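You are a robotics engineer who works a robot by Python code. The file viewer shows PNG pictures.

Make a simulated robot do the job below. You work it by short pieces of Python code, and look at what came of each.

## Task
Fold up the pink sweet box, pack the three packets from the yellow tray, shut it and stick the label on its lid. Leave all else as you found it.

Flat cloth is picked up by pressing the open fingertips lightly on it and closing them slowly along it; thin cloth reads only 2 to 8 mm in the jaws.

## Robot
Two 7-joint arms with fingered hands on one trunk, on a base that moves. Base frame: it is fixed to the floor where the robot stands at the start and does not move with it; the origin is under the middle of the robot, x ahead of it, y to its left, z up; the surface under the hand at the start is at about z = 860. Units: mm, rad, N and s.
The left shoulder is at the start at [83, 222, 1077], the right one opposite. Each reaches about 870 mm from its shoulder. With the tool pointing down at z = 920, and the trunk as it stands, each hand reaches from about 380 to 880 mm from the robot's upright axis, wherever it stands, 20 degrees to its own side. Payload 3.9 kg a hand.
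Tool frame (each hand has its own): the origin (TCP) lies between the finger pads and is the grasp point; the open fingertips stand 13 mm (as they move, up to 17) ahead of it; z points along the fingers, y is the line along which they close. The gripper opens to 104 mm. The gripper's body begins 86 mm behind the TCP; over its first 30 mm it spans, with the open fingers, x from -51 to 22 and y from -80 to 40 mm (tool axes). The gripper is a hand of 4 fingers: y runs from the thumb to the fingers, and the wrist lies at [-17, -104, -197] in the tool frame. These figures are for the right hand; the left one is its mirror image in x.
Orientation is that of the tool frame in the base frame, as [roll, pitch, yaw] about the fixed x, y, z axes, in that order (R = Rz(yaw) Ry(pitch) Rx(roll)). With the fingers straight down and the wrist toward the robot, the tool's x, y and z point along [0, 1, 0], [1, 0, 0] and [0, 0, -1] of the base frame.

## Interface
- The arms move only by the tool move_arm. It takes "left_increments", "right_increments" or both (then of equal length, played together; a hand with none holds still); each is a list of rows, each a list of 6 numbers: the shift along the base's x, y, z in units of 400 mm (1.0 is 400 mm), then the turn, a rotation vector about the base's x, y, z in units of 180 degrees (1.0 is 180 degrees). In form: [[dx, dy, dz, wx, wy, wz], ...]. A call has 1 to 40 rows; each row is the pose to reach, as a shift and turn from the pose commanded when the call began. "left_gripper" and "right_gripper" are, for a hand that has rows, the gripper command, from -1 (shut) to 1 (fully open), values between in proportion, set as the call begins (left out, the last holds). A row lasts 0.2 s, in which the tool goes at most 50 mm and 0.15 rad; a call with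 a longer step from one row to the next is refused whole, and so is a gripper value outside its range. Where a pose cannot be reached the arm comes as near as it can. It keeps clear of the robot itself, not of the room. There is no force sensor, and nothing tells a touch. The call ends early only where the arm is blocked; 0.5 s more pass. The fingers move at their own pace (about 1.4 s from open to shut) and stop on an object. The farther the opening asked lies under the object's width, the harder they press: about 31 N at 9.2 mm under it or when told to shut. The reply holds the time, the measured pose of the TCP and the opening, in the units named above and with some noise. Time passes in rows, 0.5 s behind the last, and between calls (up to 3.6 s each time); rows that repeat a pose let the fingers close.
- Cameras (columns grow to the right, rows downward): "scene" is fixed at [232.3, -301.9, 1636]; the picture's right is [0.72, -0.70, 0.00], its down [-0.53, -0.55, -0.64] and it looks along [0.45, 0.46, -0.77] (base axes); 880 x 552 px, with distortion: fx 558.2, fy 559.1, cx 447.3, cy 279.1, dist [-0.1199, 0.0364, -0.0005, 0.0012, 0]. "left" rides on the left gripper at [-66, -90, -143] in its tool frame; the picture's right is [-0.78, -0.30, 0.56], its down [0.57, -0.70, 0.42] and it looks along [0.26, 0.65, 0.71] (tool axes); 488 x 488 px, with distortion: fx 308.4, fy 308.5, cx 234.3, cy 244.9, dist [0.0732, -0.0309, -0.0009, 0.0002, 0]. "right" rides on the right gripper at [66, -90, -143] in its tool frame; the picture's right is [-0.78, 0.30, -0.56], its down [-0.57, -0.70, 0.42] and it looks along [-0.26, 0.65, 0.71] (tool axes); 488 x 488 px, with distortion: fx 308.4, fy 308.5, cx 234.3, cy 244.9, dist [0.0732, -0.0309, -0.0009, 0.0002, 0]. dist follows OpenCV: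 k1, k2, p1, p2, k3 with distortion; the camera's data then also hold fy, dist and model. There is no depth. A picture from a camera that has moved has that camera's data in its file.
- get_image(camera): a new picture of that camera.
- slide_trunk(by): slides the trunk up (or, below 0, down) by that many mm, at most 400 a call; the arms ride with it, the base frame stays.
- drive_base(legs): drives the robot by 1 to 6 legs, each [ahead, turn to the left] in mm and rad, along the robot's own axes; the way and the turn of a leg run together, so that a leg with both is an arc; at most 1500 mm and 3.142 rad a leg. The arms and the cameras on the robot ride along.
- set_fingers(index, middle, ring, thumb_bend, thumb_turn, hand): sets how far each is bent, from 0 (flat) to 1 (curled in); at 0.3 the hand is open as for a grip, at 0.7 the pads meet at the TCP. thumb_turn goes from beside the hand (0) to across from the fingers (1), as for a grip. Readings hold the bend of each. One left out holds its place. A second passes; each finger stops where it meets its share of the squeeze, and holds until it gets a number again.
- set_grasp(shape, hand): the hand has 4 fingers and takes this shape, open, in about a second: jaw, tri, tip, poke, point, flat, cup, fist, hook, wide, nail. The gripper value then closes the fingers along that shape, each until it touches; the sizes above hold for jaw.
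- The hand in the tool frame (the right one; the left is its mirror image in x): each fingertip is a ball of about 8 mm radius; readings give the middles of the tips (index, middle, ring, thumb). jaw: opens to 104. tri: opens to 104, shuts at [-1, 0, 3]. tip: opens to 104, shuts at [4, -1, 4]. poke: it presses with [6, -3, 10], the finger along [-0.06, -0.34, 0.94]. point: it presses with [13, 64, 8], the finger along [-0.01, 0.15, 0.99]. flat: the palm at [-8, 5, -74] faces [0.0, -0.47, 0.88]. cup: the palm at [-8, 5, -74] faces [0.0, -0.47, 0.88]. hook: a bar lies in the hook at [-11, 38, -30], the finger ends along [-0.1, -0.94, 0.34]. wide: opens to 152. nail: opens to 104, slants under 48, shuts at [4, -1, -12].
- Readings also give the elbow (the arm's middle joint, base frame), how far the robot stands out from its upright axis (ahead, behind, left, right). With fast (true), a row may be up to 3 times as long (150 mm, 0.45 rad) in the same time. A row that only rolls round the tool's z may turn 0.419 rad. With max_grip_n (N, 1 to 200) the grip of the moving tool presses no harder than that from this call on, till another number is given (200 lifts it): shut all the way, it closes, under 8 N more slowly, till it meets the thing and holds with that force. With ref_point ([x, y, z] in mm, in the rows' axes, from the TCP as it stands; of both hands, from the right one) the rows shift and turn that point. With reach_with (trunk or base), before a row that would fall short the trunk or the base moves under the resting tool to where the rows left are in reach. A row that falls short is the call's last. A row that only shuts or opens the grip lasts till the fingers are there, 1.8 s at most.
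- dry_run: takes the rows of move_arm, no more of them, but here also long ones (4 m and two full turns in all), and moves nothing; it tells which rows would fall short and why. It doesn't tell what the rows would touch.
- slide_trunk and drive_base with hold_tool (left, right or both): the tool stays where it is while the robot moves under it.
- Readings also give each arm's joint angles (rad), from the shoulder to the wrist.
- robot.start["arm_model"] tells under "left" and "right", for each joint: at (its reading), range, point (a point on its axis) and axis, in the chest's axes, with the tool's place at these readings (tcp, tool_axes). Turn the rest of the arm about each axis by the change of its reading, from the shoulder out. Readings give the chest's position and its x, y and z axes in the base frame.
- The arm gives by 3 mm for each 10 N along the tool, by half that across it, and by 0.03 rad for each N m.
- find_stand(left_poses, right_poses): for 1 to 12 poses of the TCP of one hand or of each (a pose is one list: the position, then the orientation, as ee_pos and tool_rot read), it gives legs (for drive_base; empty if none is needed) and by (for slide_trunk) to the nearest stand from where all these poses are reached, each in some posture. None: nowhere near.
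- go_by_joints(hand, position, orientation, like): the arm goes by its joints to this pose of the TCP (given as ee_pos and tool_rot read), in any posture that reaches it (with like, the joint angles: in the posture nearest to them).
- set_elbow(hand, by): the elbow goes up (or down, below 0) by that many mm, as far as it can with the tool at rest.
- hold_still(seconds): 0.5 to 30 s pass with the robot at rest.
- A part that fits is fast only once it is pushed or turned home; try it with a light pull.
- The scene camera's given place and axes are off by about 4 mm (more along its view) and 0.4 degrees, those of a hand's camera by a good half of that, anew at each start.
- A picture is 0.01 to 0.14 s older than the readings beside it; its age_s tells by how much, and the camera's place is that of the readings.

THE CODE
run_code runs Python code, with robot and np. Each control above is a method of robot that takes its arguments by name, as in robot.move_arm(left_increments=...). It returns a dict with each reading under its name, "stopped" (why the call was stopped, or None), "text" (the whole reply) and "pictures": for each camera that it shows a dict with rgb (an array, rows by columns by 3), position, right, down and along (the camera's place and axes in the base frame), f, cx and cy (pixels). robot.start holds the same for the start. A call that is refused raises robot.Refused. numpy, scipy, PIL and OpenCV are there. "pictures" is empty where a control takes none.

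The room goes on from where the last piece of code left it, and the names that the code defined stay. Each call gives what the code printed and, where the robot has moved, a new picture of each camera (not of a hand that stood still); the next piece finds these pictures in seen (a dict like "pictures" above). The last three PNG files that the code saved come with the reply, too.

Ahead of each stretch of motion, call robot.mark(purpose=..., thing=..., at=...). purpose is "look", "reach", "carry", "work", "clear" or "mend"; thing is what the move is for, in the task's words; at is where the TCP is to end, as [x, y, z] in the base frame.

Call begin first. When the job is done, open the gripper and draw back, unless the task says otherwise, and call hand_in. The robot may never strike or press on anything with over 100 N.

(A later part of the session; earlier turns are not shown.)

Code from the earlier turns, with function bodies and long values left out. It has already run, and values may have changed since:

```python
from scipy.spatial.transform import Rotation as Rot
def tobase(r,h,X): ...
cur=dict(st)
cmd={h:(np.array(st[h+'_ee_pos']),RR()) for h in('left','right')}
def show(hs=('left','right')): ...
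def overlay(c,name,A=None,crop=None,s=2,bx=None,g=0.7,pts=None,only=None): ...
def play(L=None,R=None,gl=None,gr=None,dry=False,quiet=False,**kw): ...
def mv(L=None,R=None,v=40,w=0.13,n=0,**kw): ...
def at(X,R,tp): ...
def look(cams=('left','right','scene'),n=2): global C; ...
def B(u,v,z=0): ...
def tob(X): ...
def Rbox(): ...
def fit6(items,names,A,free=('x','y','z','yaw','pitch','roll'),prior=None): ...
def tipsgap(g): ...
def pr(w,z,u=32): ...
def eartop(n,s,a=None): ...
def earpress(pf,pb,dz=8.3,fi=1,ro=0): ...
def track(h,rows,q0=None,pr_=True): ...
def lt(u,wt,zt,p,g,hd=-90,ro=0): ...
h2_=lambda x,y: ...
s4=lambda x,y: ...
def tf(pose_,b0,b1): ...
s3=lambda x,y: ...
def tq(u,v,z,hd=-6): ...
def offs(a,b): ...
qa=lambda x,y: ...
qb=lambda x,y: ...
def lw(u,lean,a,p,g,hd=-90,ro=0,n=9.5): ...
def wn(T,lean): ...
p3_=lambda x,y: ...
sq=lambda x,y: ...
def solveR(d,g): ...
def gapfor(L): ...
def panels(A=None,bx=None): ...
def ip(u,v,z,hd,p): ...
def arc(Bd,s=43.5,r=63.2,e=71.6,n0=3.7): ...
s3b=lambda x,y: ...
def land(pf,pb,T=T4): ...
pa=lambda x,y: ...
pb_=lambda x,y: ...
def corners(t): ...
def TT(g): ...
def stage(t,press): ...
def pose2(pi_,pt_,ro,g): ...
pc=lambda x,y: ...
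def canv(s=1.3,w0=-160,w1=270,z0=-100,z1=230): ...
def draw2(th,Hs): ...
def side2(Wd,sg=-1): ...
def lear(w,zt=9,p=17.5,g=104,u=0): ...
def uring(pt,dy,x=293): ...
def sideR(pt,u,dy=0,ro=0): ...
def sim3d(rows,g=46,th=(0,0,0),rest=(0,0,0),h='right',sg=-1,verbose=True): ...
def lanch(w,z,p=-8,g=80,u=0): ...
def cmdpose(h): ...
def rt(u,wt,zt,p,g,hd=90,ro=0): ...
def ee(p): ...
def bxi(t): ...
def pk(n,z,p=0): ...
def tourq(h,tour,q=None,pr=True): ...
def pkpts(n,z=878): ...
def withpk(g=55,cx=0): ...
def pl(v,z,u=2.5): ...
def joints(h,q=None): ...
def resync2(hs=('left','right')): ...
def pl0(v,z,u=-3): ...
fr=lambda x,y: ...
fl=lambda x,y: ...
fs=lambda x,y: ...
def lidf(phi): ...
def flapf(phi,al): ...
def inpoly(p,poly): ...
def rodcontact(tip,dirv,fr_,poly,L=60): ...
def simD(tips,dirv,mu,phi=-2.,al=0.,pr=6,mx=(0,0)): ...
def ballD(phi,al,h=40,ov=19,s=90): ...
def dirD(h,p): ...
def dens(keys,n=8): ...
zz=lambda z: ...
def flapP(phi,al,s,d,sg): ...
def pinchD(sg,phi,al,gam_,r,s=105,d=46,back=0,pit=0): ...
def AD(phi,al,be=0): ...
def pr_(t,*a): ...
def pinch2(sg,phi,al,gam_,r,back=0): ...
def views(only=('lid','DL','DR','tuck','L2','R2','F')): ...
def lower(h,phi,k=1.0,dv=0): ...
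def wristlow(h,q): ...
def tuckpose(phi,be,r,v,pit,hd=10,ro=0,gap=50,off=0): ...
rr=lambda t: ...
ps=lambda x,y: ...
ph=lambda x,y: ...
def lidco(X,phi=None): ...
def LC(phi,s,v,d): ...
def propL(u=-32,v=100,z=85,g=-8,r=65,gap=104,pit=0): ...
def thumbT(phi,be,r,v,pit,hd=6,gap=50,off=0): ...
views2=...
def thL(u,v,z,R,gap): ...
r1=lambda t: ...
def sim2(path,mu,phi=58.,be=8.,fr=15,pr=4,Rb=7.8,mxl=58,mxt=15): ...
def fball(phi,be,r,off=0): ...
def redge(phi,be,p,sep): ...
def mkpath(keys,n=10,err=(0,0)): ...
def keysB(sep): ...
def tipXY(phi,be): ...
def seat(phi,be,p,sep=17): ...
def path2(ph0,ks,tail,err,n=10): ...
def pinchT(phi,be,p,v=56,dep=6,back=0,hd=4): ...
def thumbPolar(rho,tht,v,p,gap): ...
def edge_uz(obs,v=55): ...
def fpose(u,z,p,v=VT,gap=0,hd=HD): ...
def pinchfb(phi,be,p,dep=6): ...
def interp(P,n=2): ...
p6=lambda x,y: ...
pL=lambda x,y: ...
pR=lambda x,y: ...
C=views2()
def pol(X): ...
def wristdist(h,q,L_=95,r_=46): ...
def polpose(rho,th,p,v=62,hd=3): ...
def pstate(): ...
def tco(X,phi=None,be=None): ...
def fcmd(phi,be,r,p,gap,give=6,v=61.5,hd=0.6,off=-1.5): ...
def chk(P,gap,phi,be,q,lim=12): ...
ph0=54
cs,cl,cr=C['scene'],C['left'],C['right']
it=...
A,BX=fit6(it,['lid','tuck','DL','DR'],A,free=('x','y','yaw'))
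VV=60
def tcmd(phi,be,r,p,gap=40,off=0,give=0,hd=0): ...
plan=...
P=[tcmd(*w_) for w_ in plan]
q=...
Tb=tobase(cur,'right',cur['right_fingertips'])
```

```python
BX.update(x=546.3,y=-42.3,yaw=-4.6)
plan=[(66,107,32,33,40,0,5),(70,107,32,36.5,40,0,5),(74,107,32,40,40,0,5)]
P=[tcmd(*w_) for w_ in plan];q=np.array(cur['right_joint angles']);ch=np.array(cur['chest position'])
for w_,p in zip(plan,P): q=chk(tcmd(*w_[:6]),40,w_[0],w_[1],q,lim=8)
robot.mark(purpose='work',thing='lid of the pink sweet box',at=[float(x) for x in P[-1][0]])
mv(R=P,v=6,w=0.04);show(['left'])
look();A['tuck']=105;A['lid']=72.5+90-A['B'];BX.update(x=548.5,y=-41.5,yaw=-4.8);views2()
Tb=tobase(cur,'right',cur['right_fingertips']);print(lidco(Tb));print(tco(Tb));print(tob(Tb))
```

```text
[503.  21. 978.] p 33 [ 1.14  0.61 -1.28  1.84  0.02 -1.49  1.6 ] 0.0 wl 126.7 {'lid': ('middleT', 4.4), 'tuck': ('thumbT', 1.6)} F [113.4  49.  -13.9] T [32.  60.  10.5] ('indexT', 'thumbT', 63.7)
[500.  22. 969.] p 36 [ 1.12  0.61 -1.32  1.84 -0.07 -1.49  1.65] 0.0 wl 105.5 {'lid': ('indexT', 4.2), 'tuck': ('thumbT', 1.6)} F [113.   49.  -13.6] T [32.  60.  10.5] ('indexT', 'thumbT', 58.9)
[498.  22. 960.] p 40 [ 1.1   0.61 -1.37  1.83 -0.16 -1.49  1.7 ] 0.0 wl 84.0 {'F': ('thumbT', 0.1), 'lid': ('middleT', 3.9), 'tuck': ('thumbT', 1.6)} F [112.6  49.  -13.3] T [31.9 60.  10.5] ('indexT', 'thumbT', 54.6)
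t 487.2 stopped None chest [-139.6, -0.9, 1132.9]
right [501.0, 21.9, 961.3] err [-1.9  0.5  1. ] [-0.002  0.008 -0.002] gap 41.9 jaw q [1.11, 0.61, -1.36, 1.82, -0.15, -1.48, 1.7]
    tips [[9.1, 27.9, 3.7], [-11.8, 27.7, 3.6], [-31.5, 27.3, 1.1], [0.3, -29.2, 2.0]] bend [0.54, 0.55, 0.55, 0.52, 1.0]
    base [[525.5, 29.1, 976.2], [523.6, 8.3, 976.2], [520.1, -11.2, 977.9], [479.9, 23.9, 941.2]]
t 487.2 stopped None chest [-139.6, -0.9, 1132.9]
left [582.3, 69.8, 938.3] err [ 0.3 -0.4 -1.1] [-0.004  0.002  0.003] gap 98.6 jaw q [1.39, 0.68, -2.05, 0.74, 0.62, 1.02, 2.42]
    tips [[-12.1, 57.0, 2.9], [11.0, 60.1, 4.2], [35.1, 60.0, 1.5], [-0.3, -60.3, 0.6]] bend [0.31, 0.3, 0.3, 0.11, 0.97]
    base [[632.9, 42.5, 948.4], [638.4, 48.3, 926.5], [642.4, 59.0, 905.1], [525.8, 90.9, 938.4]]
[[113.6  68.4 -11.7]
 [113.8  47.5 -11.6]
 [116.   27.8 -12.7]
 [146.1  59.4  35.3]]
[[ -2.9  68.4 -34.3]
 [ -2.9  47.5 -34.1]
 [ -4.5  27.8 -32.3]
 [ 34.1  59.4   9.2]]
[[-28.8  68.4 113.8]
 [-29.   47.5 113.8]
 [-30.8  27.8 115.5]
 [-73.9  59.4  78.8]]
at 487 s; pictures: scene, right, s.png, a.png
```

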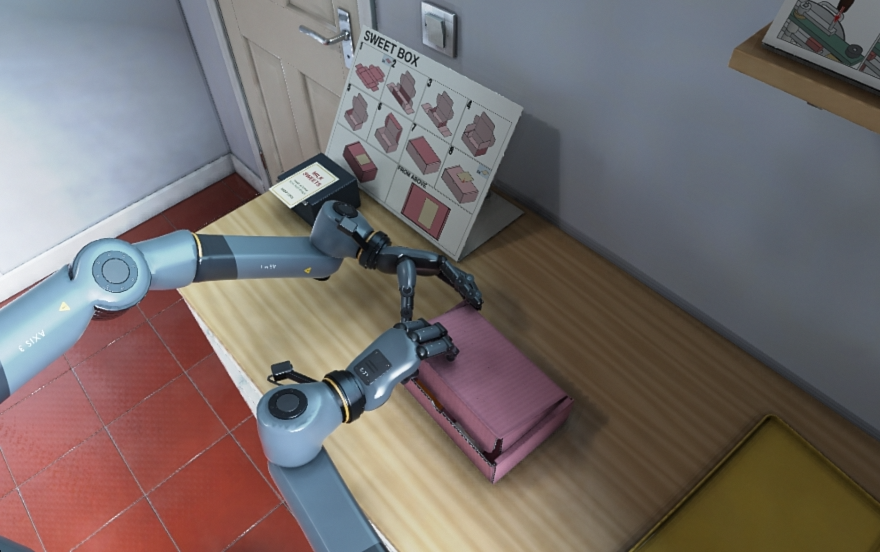

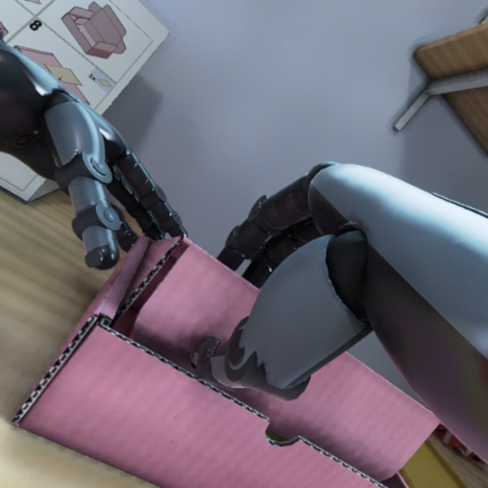

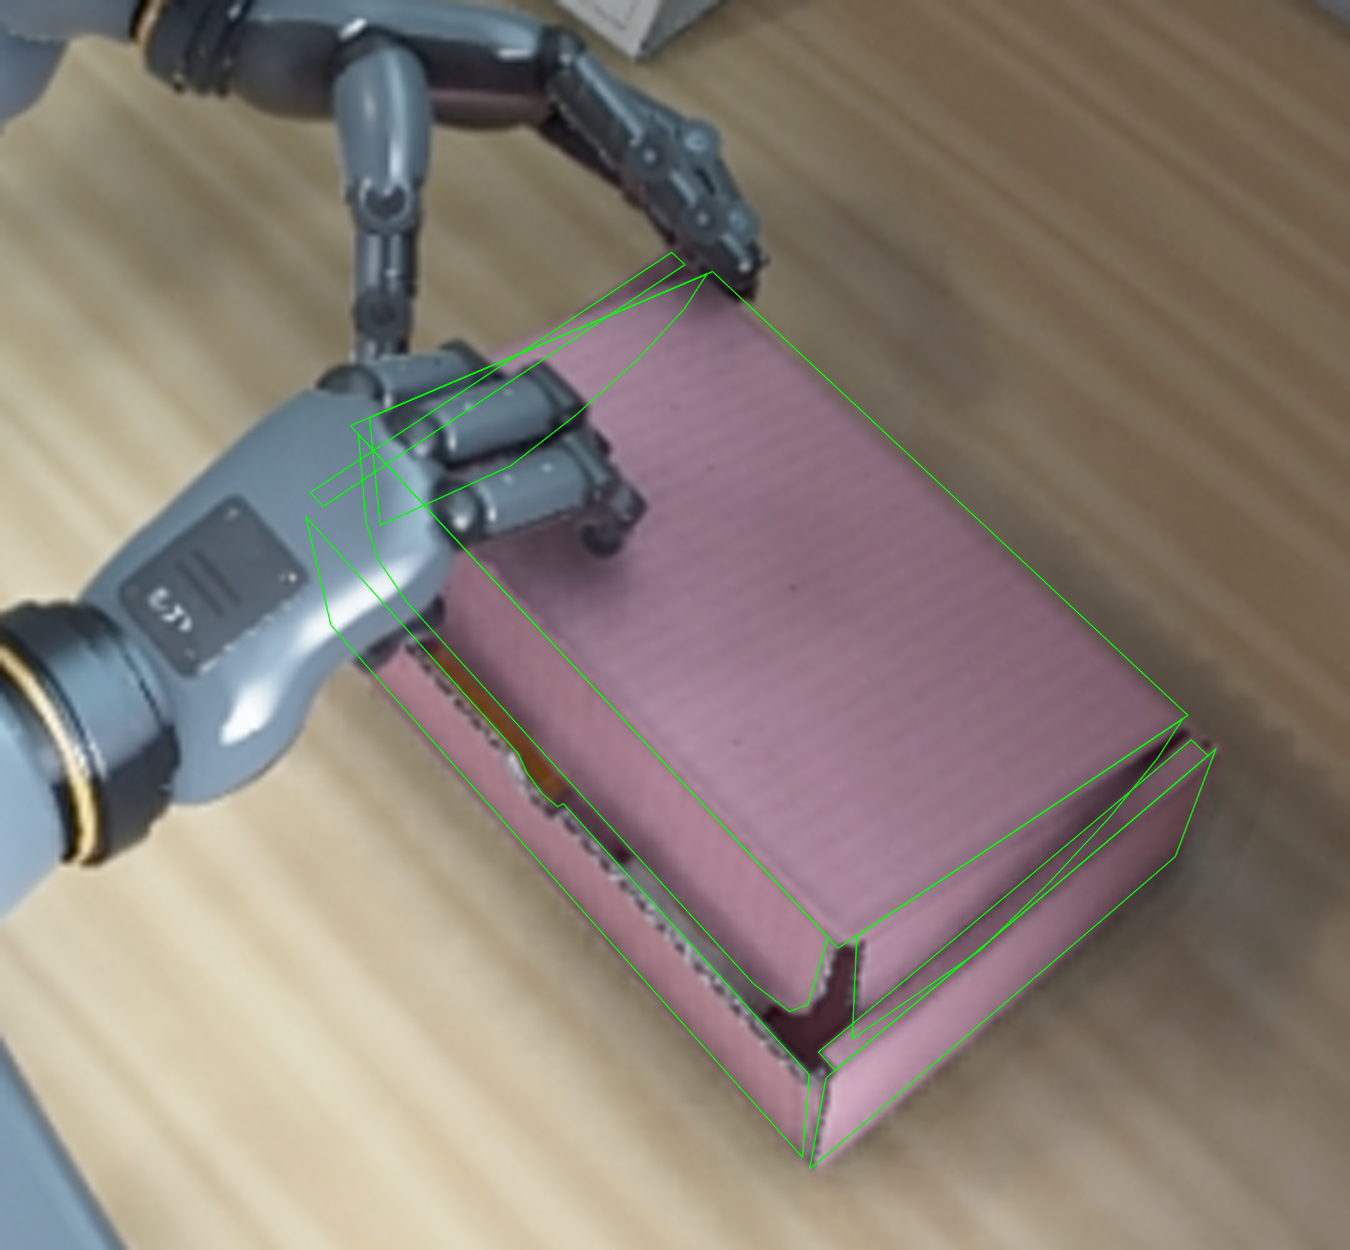

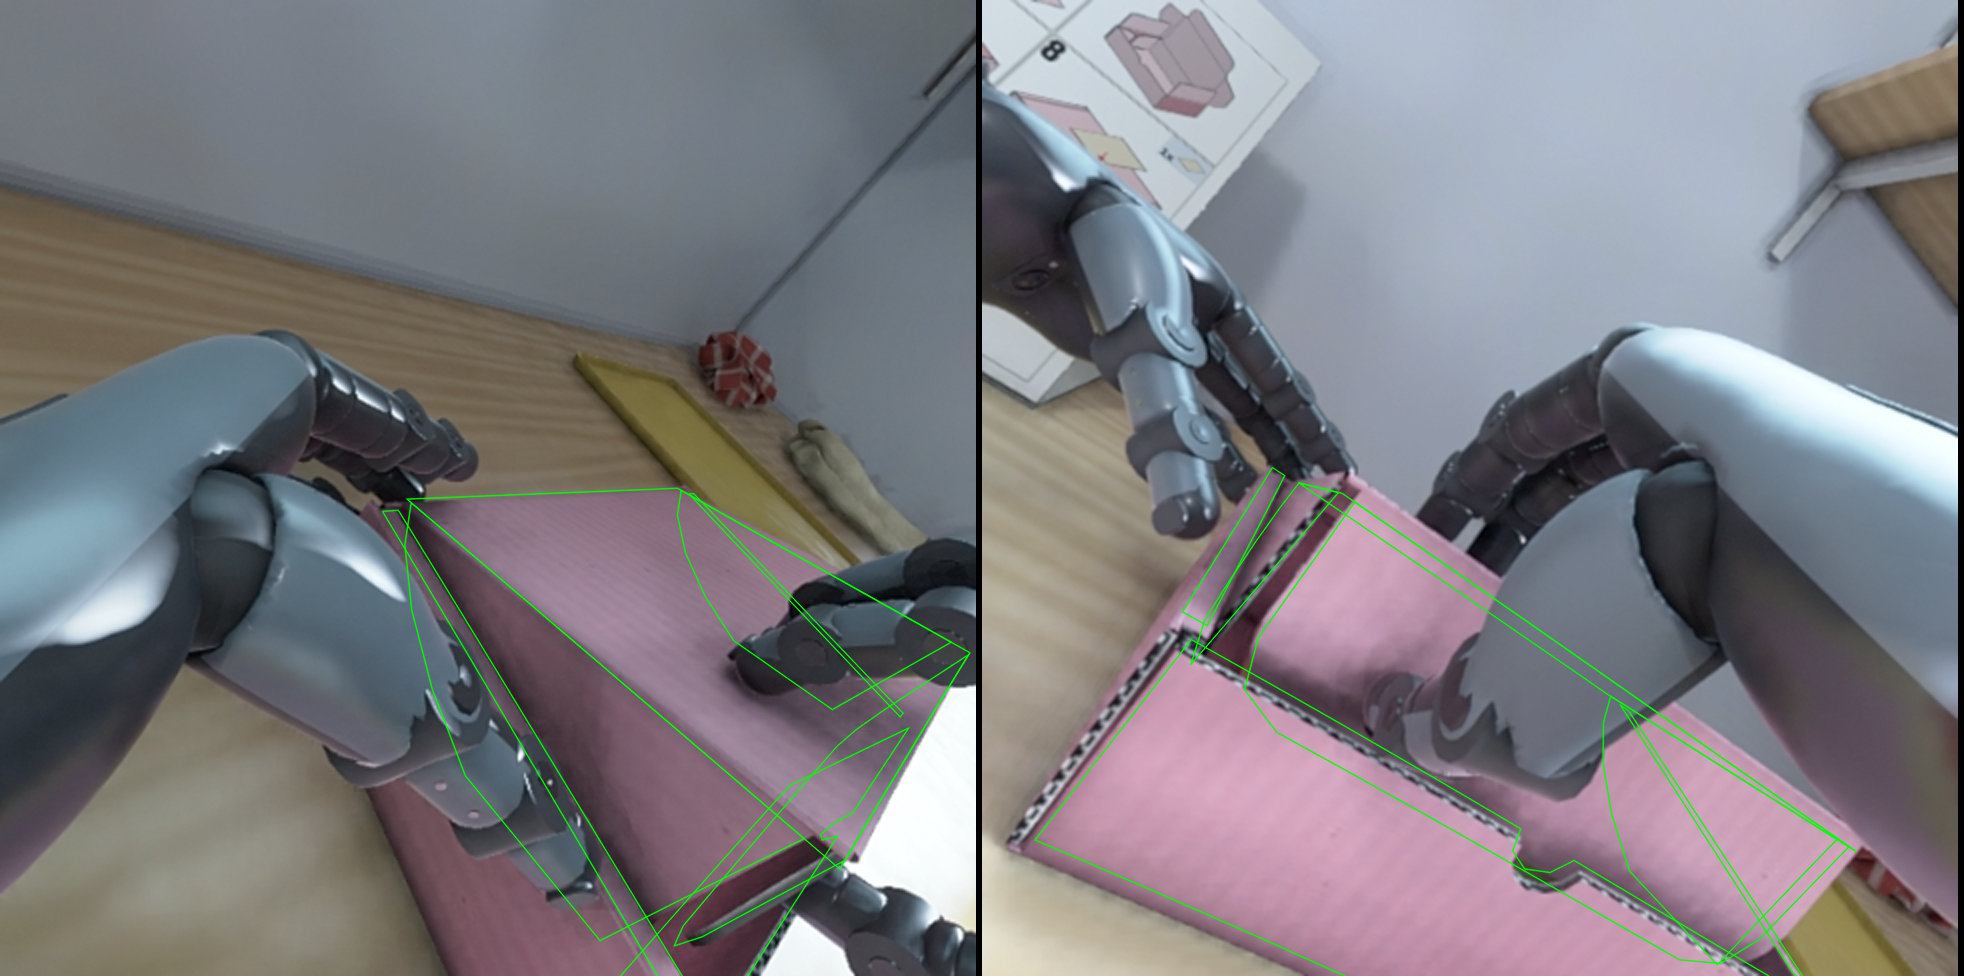

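```python
def lidpress(phi,s,p,gap,v=59.5,d=-11,hd=0):
    X=LC(phi,s,v,d);return fpose(X[0],X[2],p,v,gap,hd)
plan=[(73.5,118,40),(76,121,39.5),(82,121,39),(87,121,38.5),(90.5,121,38),(92.5,121,38)]
P=[lidpress(*w_,70) for w_ in plan];q=np.array(cur['right_joint angles'])
for w_,p in zip(plan,P): q=chk(p,70,w_[0],90,q,lim=12)
rows=interp([cmd['right'],P[0]],2)+[P[1]]+interp(P[1:4],3)+interp(P[3:],2)
robot.mark(purpose='work',thing='lid of the pink sweet box',at=[float(x) for x in P[-1][0]])
play(R=rows,gr=70);show(['left'])
look();A['tuck']=88;A['lid']=90.5+90-A['B'];views2()
Tb=tobase(cur,'right',cur['right_fingertips']);print(lidco(Tb));print(tob(Tb))
```

```text
[482.  24. 952.] p 40 [ 1.09  0.6  -1.39  1.86 -0.19 -1.53  1.72] 0.0 wl 74.9 {'lid': ('indexT', 1.2)} F [118.1  48.5 -10.8] T [60.4 59.5 23.3] ('indexT', 'thumbT', 53.0)
[477.  24. 948.] p 40 [ 1.08  0.6  -1.39  1.87 -0.19 -1.54  1.72] 0.0 wl 72.8 {'lid': ('indexT', 1.2)} F [121.2  48.5 -10.8] T [57.6 59.5 30. ] ('indexT', 'thumbT', 51.3)
[473.  25. 936.] p 39 [ 1.06  0.6  -1.41  1.86 -0.2  -1.54  1.73] 0.0 wl 62.7 {'lid': ('indexT', 1.3)} F [121.2  48.5 -10.7] T [50.9 59.5 37.4] ('indexT', 'thumbT', 46.8)
[471.  25. 926.] p 38 [ 1.05  0.59 -1.42  1.86 -0.21 -1.53  1.74] 0.0 wl 54.4 {'lid': ('indexT', 1.4)} F [121.2  48.5 -10.8] T [44.7 59.5 43. ] ('indexT', 'thumbT', 44.7)
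[470.  25. 919.] p 38 [ 1.04  0.59 -1.42  1.85 -0.21 -1.53  1.75] 0.0 wl 49.2 {'lid': ('indexT', 1.4)} F [121.2  48.5 -10.9] T [39.7 59.5 46.8] ('indexT', 'thumbT', 44.1)
[470.  25. 915.] p 38 [ 1.04  0.59 -1.43  1.84 -0.21 -1.52  1.75] 0.0 wl 44.9 {'lid': ('indexT', 1.5)} F [121.2  48.5 -10.8] T [37.3 59.5 48.5] ('indexT', 'thumbT', 44.1)
t 490.3 stopped None chest [-145.4, -1.1, 1134.1]
right [460.9, 26.0, 944.6] err [-9.   1.2 29.9] [ 0.013 -0.024 -0.001] gap 61.6 jaw q [1.05, 0.6, -1.4, 1.88, -0.21, -1.55, 1.73]
    tips [[11.4, 46.7, 3.3], [-10.6, 51.7, 3.6], [-32.8, 44.0, -0.2], [0.5, -21.1, 0.3]] bend [0.4, 0.37, 0.42, 0.58, 1.0]
    base [[499.9, 33.7, 971.8], [502.1, 11.4, 974.4], [491.9, -10.0, 972.1], [444.9, 28.1, 931.0]]
t 490.3 stopped None chest [-145.4, -1.1, 1134.1]
left [576.0, 69.3, 943.8] err [-6.  -0.9  4.4] [-0.002 -0.006  0.002] gap 98.6 jaw q [1.38, 0.67, -2.05, 0.74, 0.62, 1.02, 2.42]
    tips [[-12.1, 57.0, 2.9], [11.0, 60.1, 4.2], [35.1, 60.0, 1.5], [-0.3, -60.3, 0.6]] bend [0.31, 0.3, 0.3, 0.12, 0.97]
    base [[626.5, 42.0, 954.3], [632.2, 47.8, 932.4], [636.4, 58.6, 911.1], [519.5, 90.4, 943.5]]
[[130.3  70.9 -42. ]
 [126.3  48.8 -44.6]
 [134.6  26.7 -42.4]
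 [185.1  60.7  -1.7]]
[[ -54.7   70.9  109.4]
 [ -50.7   48.8  112. ]
 [ -59.    26.7  109.7]
 [-109.1   60.7   68.6]]
at 490 s; pictures: scene, right, left, s.png, a.png
```

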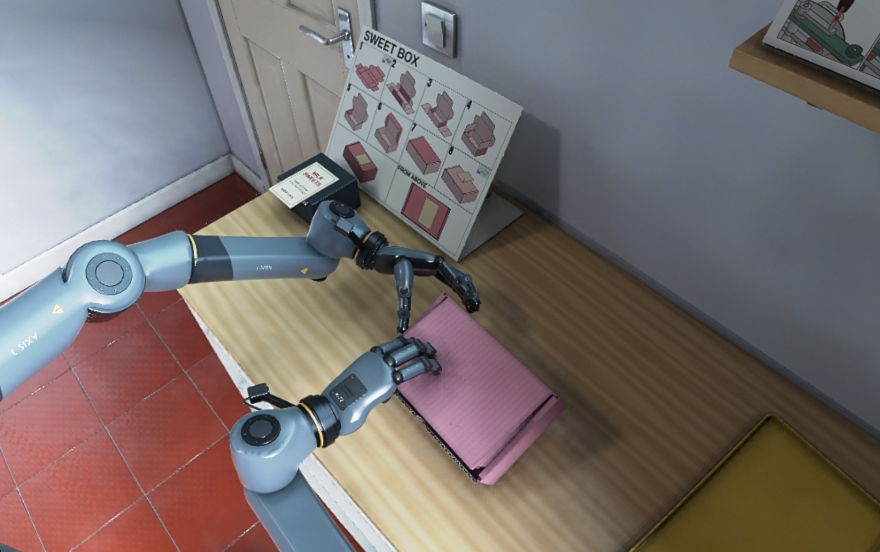

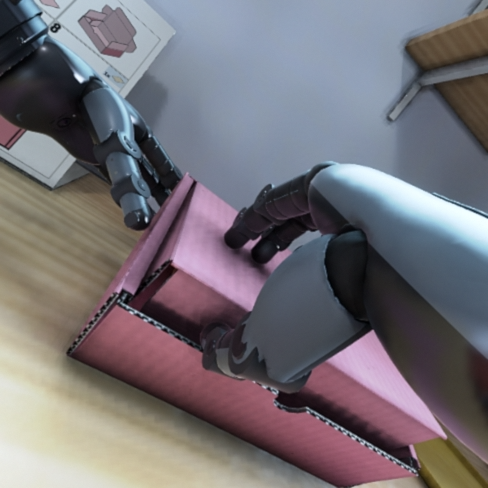

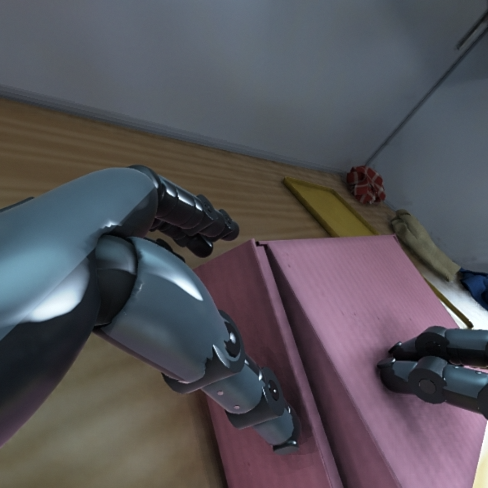

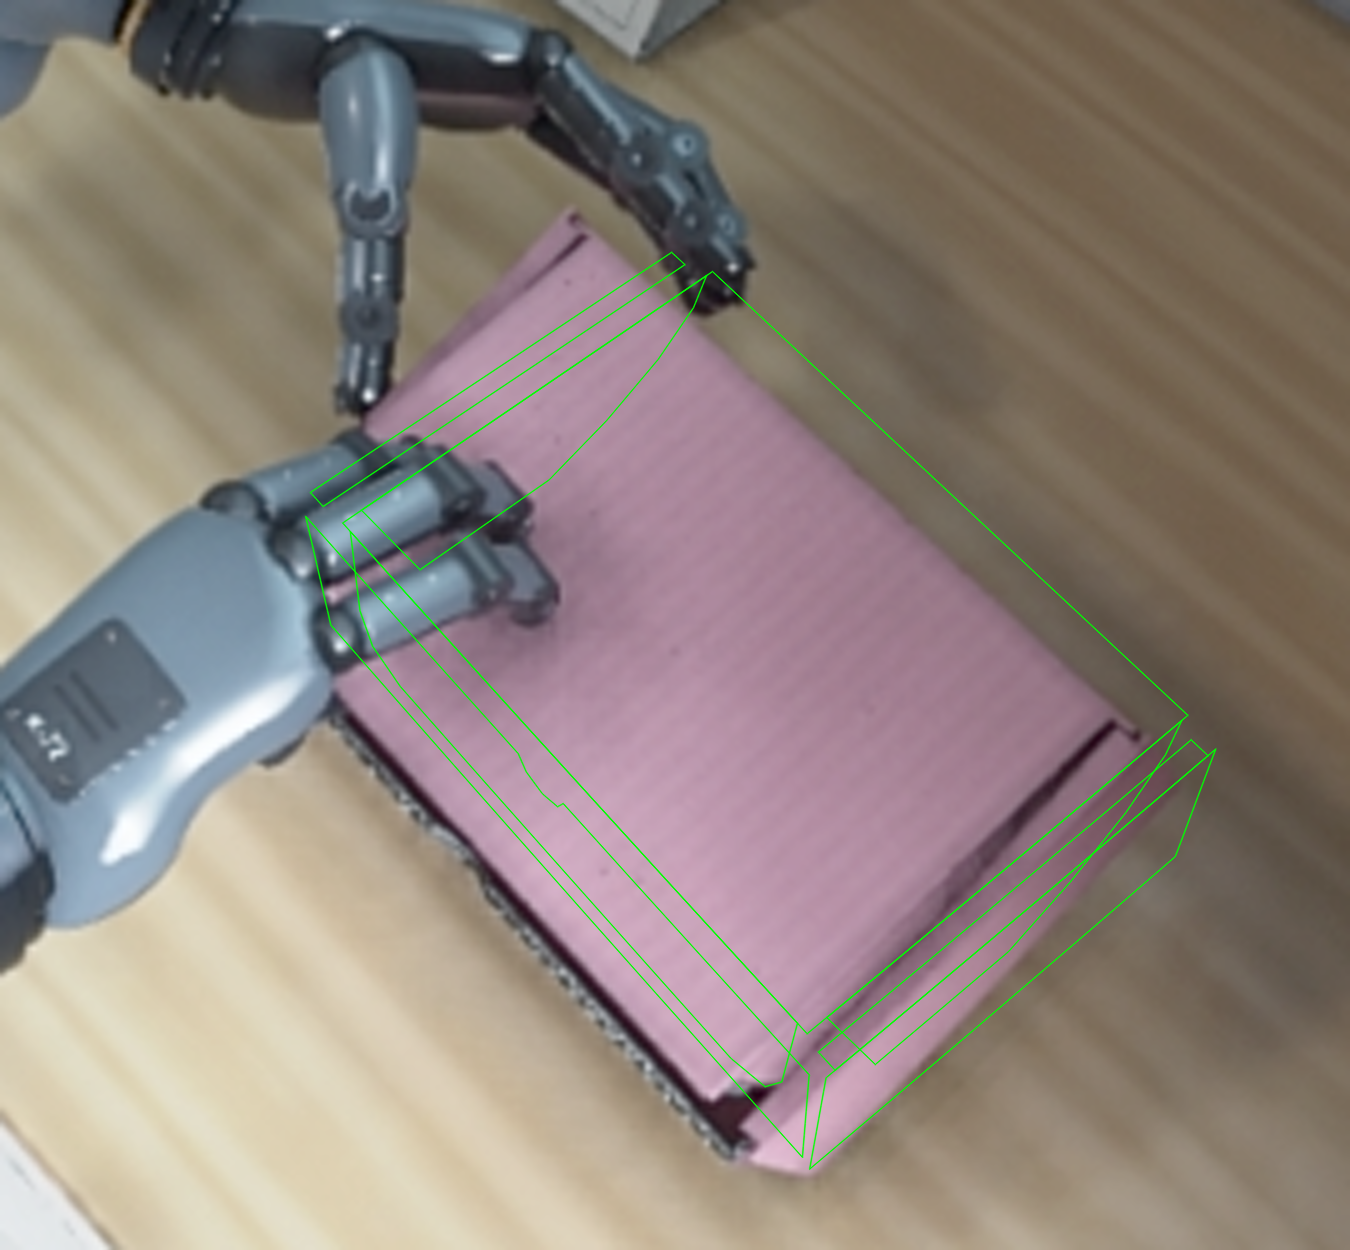

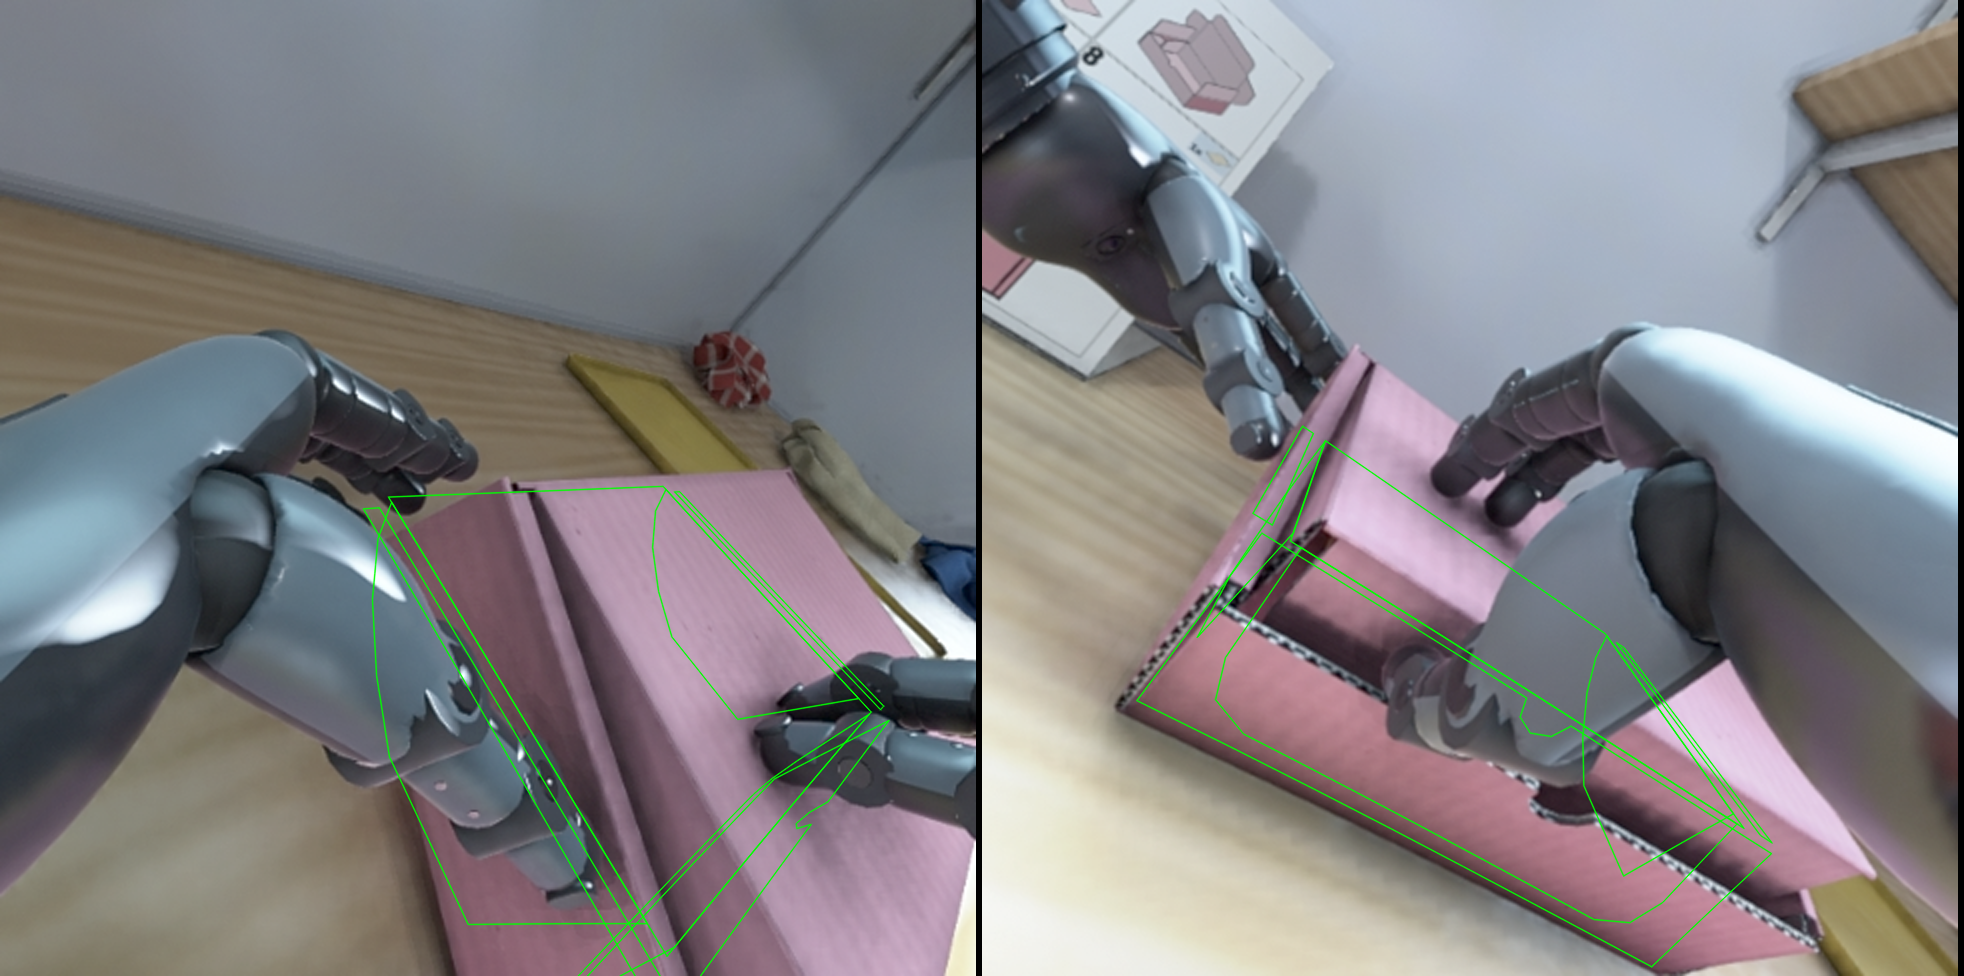

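```python
cs,cl,cr=C['scene'],C['left'],C['right']
BXold=dict(BX);Aold=dict(A)
it=[(cs,'F',8,ps(733,1152)),(cs,'R1',0,ps(808,1172)),(cs,'R1',2,ps(1143,742)),(cs,'R1',3,ps(1185,805)),(cs,'lid',3,ps(712,1100)),(cs,'lid',1,ps(592,238)),(cs,'lid',0,ps(1112,718)),(cs,'L1',2,ps(570,212)),
(cr,'lid',2,ph(1326-982,528)),(cr,'F',2,ph(1222-982,604)),(cr,'F',1,ph(1130-982,708)),(cr,'F',5,ph(1563-982,820)),(cr,'lid',3,ph(1872-982,878)),(cr,'F',8,ph(1815-982,942)),(cr,'lid',1,ph(1372-982,368)),(cl,'lid',1,ph(536,494)),(cl,'lid',0,ph(790,472))]
A['lid']=80;BX['pitch']=-20
A2,BX2=fit6(it,['lid','F'],A,free=('x','y','z','yaw','pitch','roll'))
BX['pitch']=20
A3,BX3=fit6(it,['lid','F'],A,free=('x','y','z','yaw','pitch','roll'))
A,BX=A2,BX2
Tb=tobase(cur,'right',cur['right_fingertips']);print(tob(Tb),lidco(Tb),B(-77,0,0),B(77,100,0),B(77,100,68))
views2()
overlay(C['right'],'r.png',None,crop=(100,230,340,430),s=6)
```

```text
{'lid': 81.1, 'F': 87.7} {'x': 537.8, 'y': -40.9, 'z': 889.9, 'yaw': -4.0, 'pitch': -22.6, 'roll': -0.6} res [ 1.6  2.1  1.1  3.4  3.1  2.4  2.2  1.2  0.7  1.3  5.9 12.   2.7  0.7
  4.6  4.4  1.1]
{'lid': 81.1, 'F': 87.7} {'x': 537.8, 'y': -40.9, 'z': 889.9, 'yaw': -4.0, 'pitch': -22.6, 'roll': -0.6} res [ 1.6  2.1  1.1  3.4  3.1  2.4  2.2  1.2  0.7  1.3  5.9 12.   2.7  0.7
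  4.6  4.4  1.1]
[[ -8.1  70.8  92.9]
 [ -3.7  48.7  93.7]
 [-12.6  26.6  94.7]
 [-74.2  61.5  76.2]] [[ 87.2  70.8  -7.6]
 [ 83.1  48.7  -9.2]
 [ 92.   26.6  -8.4]
 [148.8  61.5  21.7]] [466.89473552 -35.94800357 860.23021077] [616.08026122  53.86835862 918.47709916] [590.03345681  56.43078485 981.23853598]
at 490 s; pictures: s.png, a.png, r.png
```

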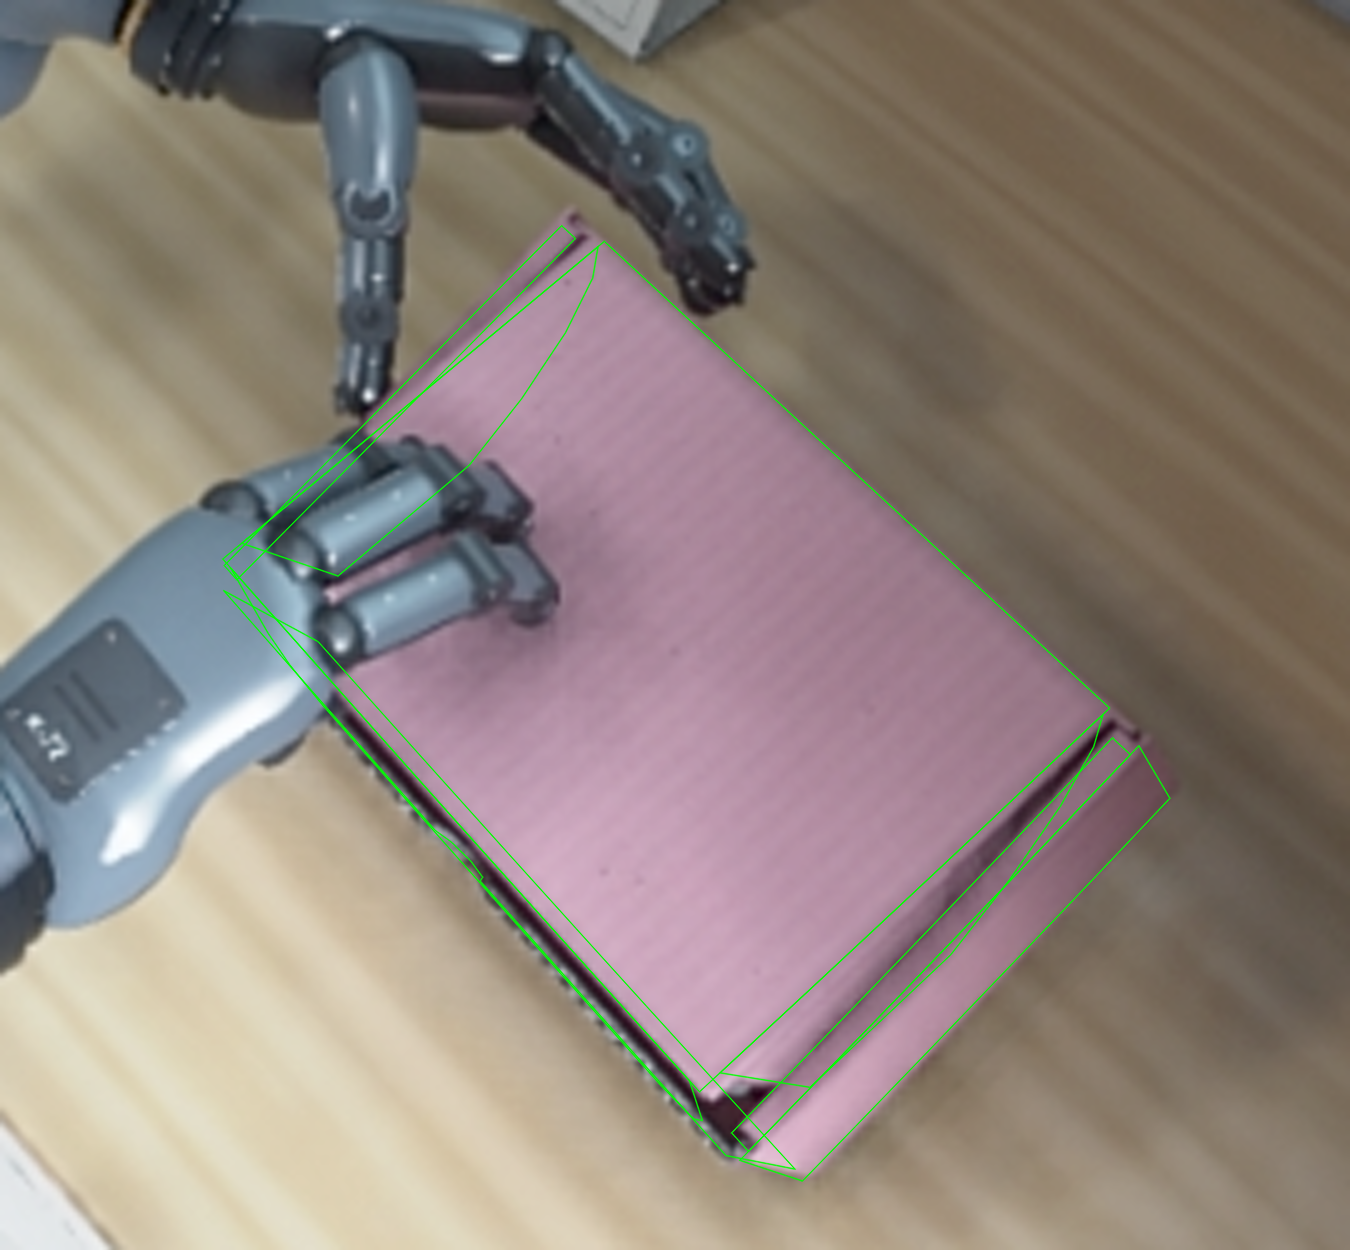

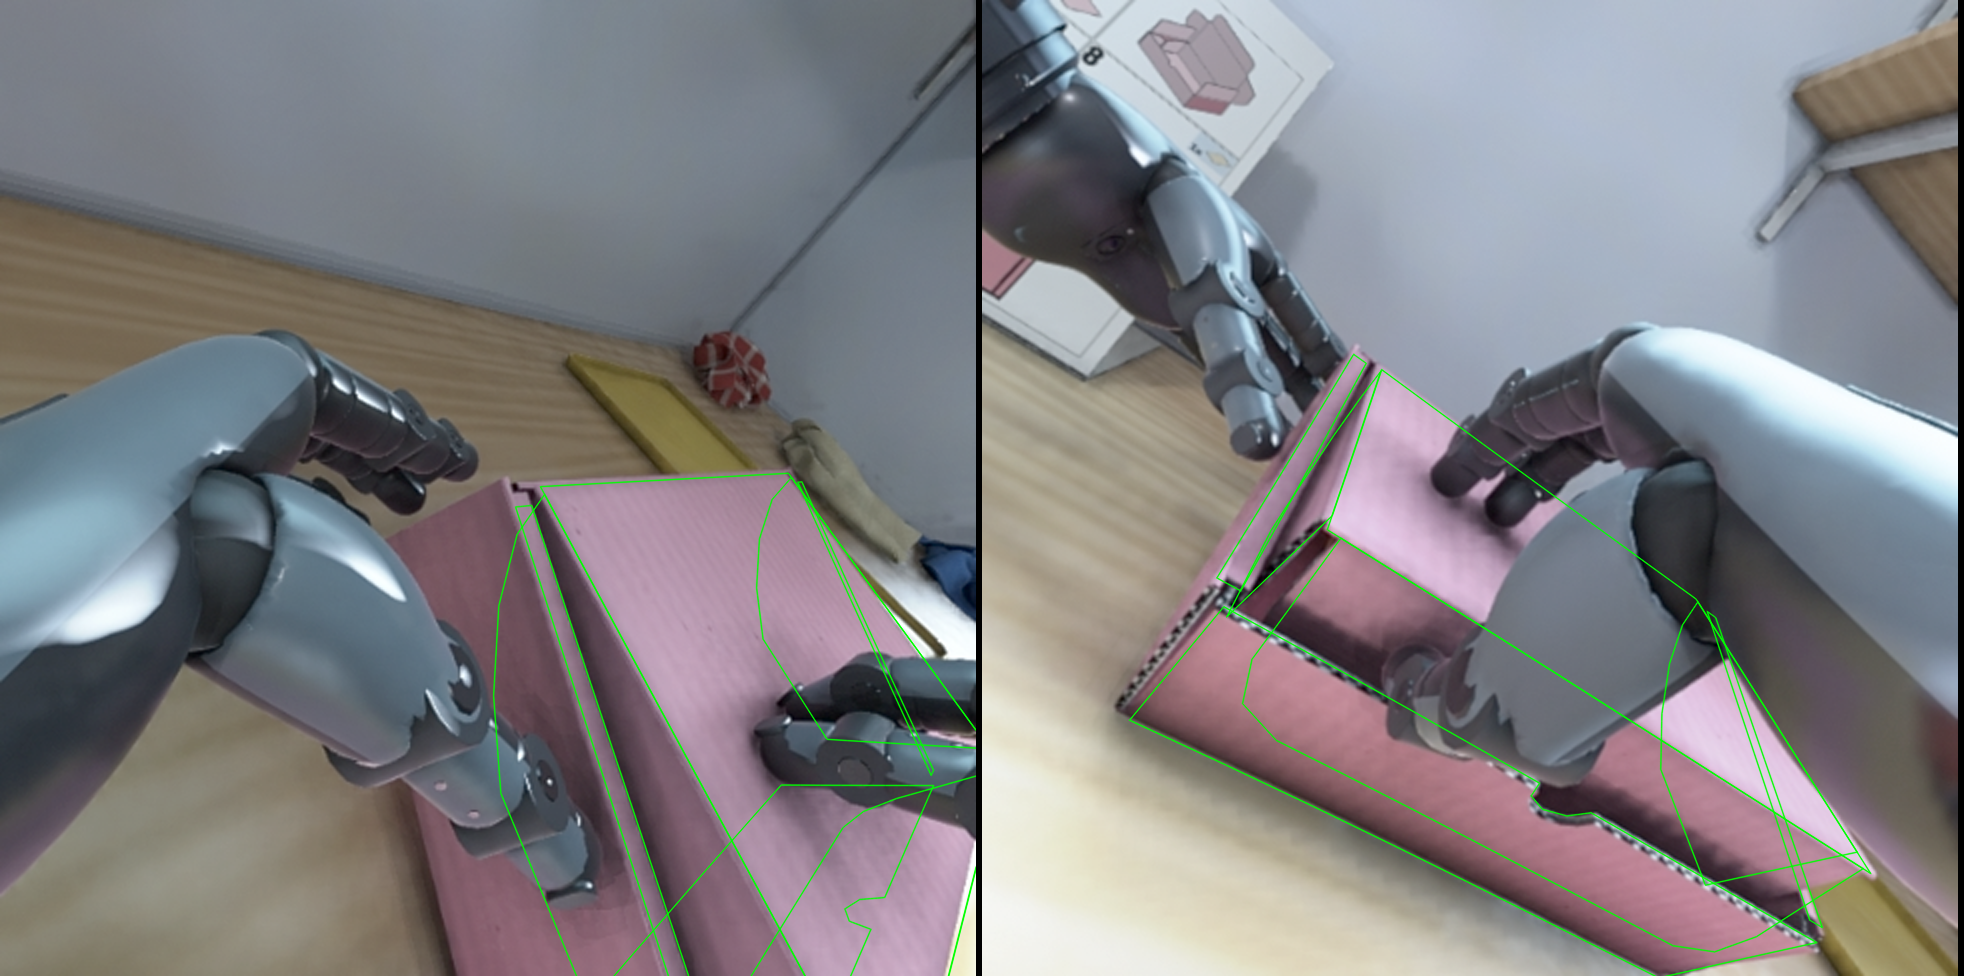

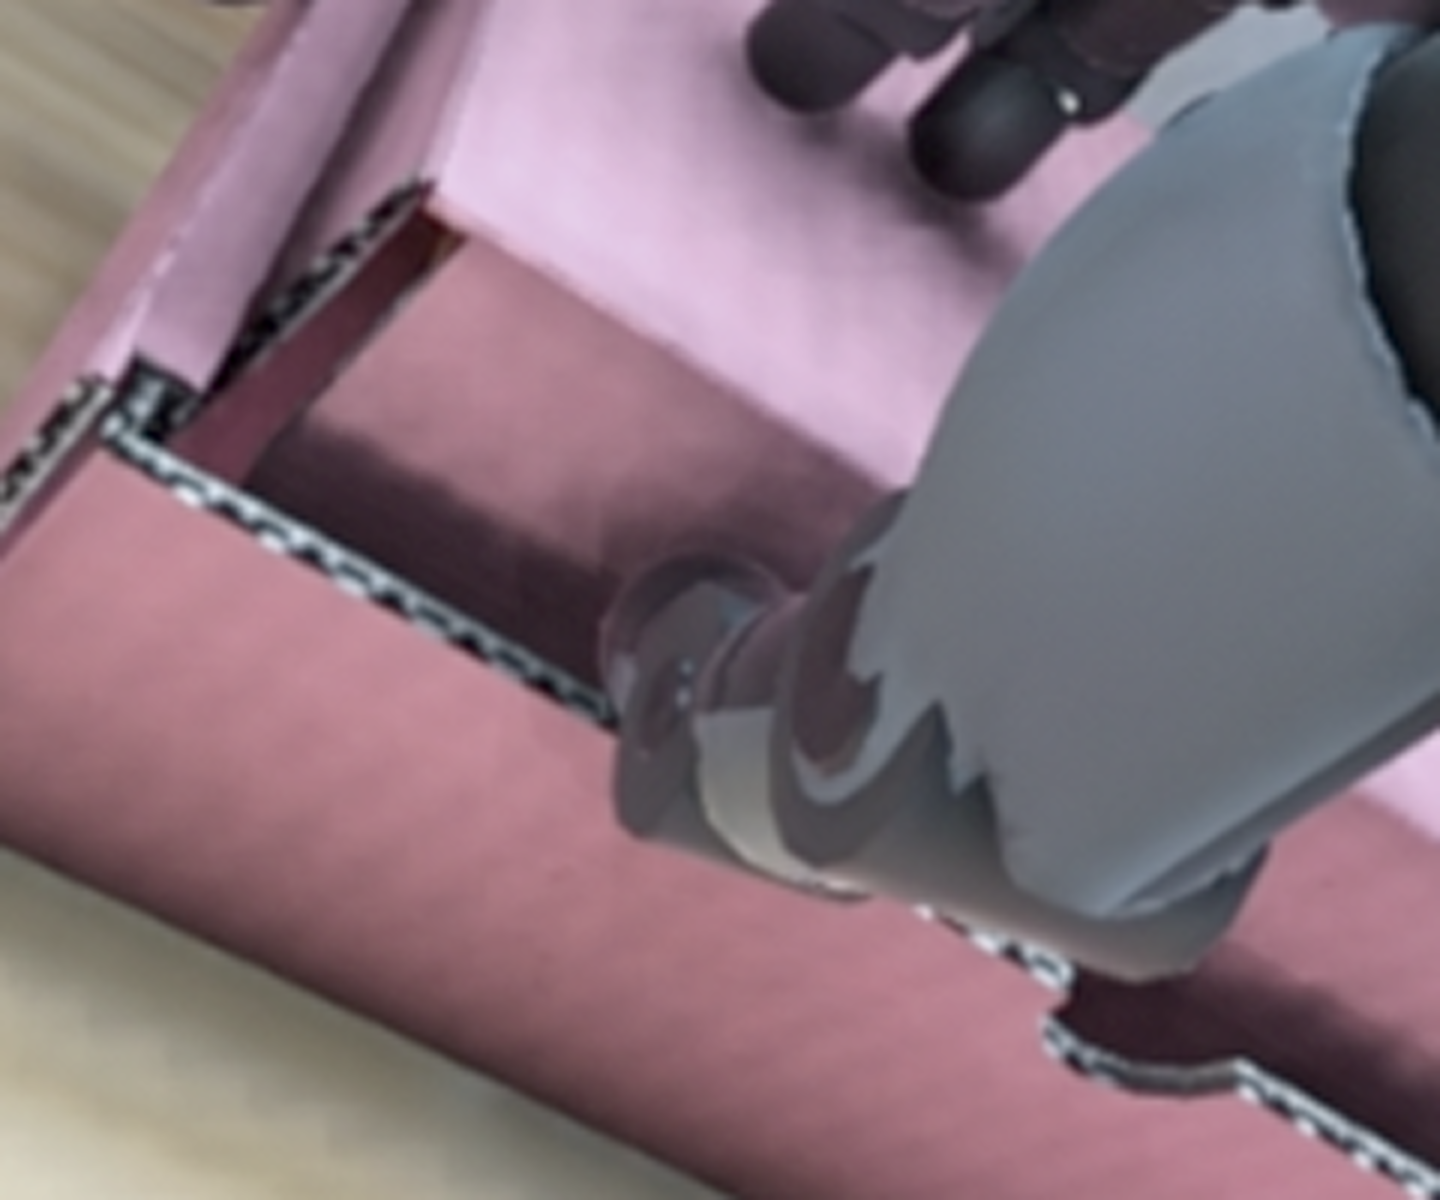

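```python
BT=dict(BX);piv=B(-77,0,-1.9)
yaw=np.radians(BT['yaw']);eu=np.array([np.cos(yaw),np.sin(yaw),0]);ev=np.array([-np.sin(yaw),np.cos(yaw),0]);ez=np.array([0,0,1.])
th0=tobase(cur,'right',cur['right_fingertips'])[3];rel=th0-piv;a0=22.6
Rc=cmd['right'][1];TG=tipsgap(70)[3];g0=cmd['right'][0]+Rc@TG
print('offset now',((g0-th0)@eu).round(1),((g0-th0)@ev).round(1),(g0-th0)[2].round(1))
def ballat(a): return piv+Rot.from_rotvec(ev*np.radians(a0-a)).as_matrix()@rel
seq=[(22,-7,-34),(20,-6,-23),(17,-5,-17),(13,-5,-16),(9,-5,-16),(5.5,-5,-16),(2.5,-5,-15),(0,-4,-14),(0,-1,-6),(0,0,2),(0,-2,8),(0,-12,9),(0,-24,7)]
rows=[at(ballat(a)+du*eu+dz*ez-1.0*ev,Rc,TG) for a,du,dz in seq]
print(np.array([r[0] for r in rows]).round(0),ballat(0))
robot.mark(purpose='mend',thing='pink sweet box',at=[float(x) for x in rows[-1][0]])
play(R=rows);show(['left'])
c0=piv+77*eu;BX=dict(x=c0[0],y=c0[1],z=862.4,yaw=BT['yaw'],pitch=0.,roll=0.);A['tuck']=90;A['F']=Aold['F']
look();views2()
Tb=tobase(cur,'right',cur['right_fingertips']);print(tob(Tb),lidco(Tb))
```

```text
offset now -7.6 -1.0 -45.8
[[471.  25. 927.]
 [475.  25. 939.]
 [480.  24. 946.]
 [485.  24. 948.]
 [490.  23. 949.]
 [495.  23. 949.]
 [499.  23. 950.]
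 [503.  23. 951.]
 [506.  22. 959.]
 [507.  22. 967.]
 [505.  22. 973.]
 [495.  23. 974.]
 [483.  24. 972.]] [474.76506381  25.98049334 935.88400272]
t 493.3 stopped None chest [-139.8, 0.2, 1135.1]
right [482.9, 24.6, 972.4] err [-0.6  0.7  0. ] [ 0.002  0.004 -0.002] gap 68.3 jaw q [1.1, 0.61, -1.34, 1.89, -0.12, -1.54, 1.66]
    tips [[11.9, 42.0, 4.6], [-10.7, 42.5, 3.0], [-33.8, 42.5, -0.4], [-0.6, -42.5, 3.1]] bend [0.44, 0.43, 0.43, 0.43, 0.99]
    base [[519.8, 33.3, 994.5], [517.3, 10.9, 996.0], [513.2, -12.0, 998.7], [451.3, 26.8, 943.9]]
t 493.3 stopped None chest [-139.8, 0.2, 1135.1]
left [582.5, 70.5, 937.2] err [ 0.5  0.3 -2.2] [-0.001  0.003  0.003] gap 98.6 jaw q [1.38, 0.67, -2.05, 0.74, 0.62, 1.02, 2.42]
    tips [[-12.1, 57.0, 2.9], [11.0, 60.1, 4.2], [35.1, 60.0, 1.5], [-0.3, -60.3, 0.6]] bend [0.31, 0.3, 0.3, 0.12, 0.97]
    base [[633.1, 43.2, 947.2], [638.6, 49.0, 925.3], [642.6, 59.8, 903.9], [526.0, 91.6, 937.4]]
[[-29.8  72.8 132.1]
 [-30.7  50.2 133.6]
 [-33.2  27.2 136.3]
 [-97.7  61.5  81.5]] [[116.2  72.8 -41.8]
 [117.3  50.2 -43.1]
 [120.3  27.2 -45.2]
 [172.9  61.5  21.1]]
at 493 s; pictures: scene, right, left, s.png, a.png
```

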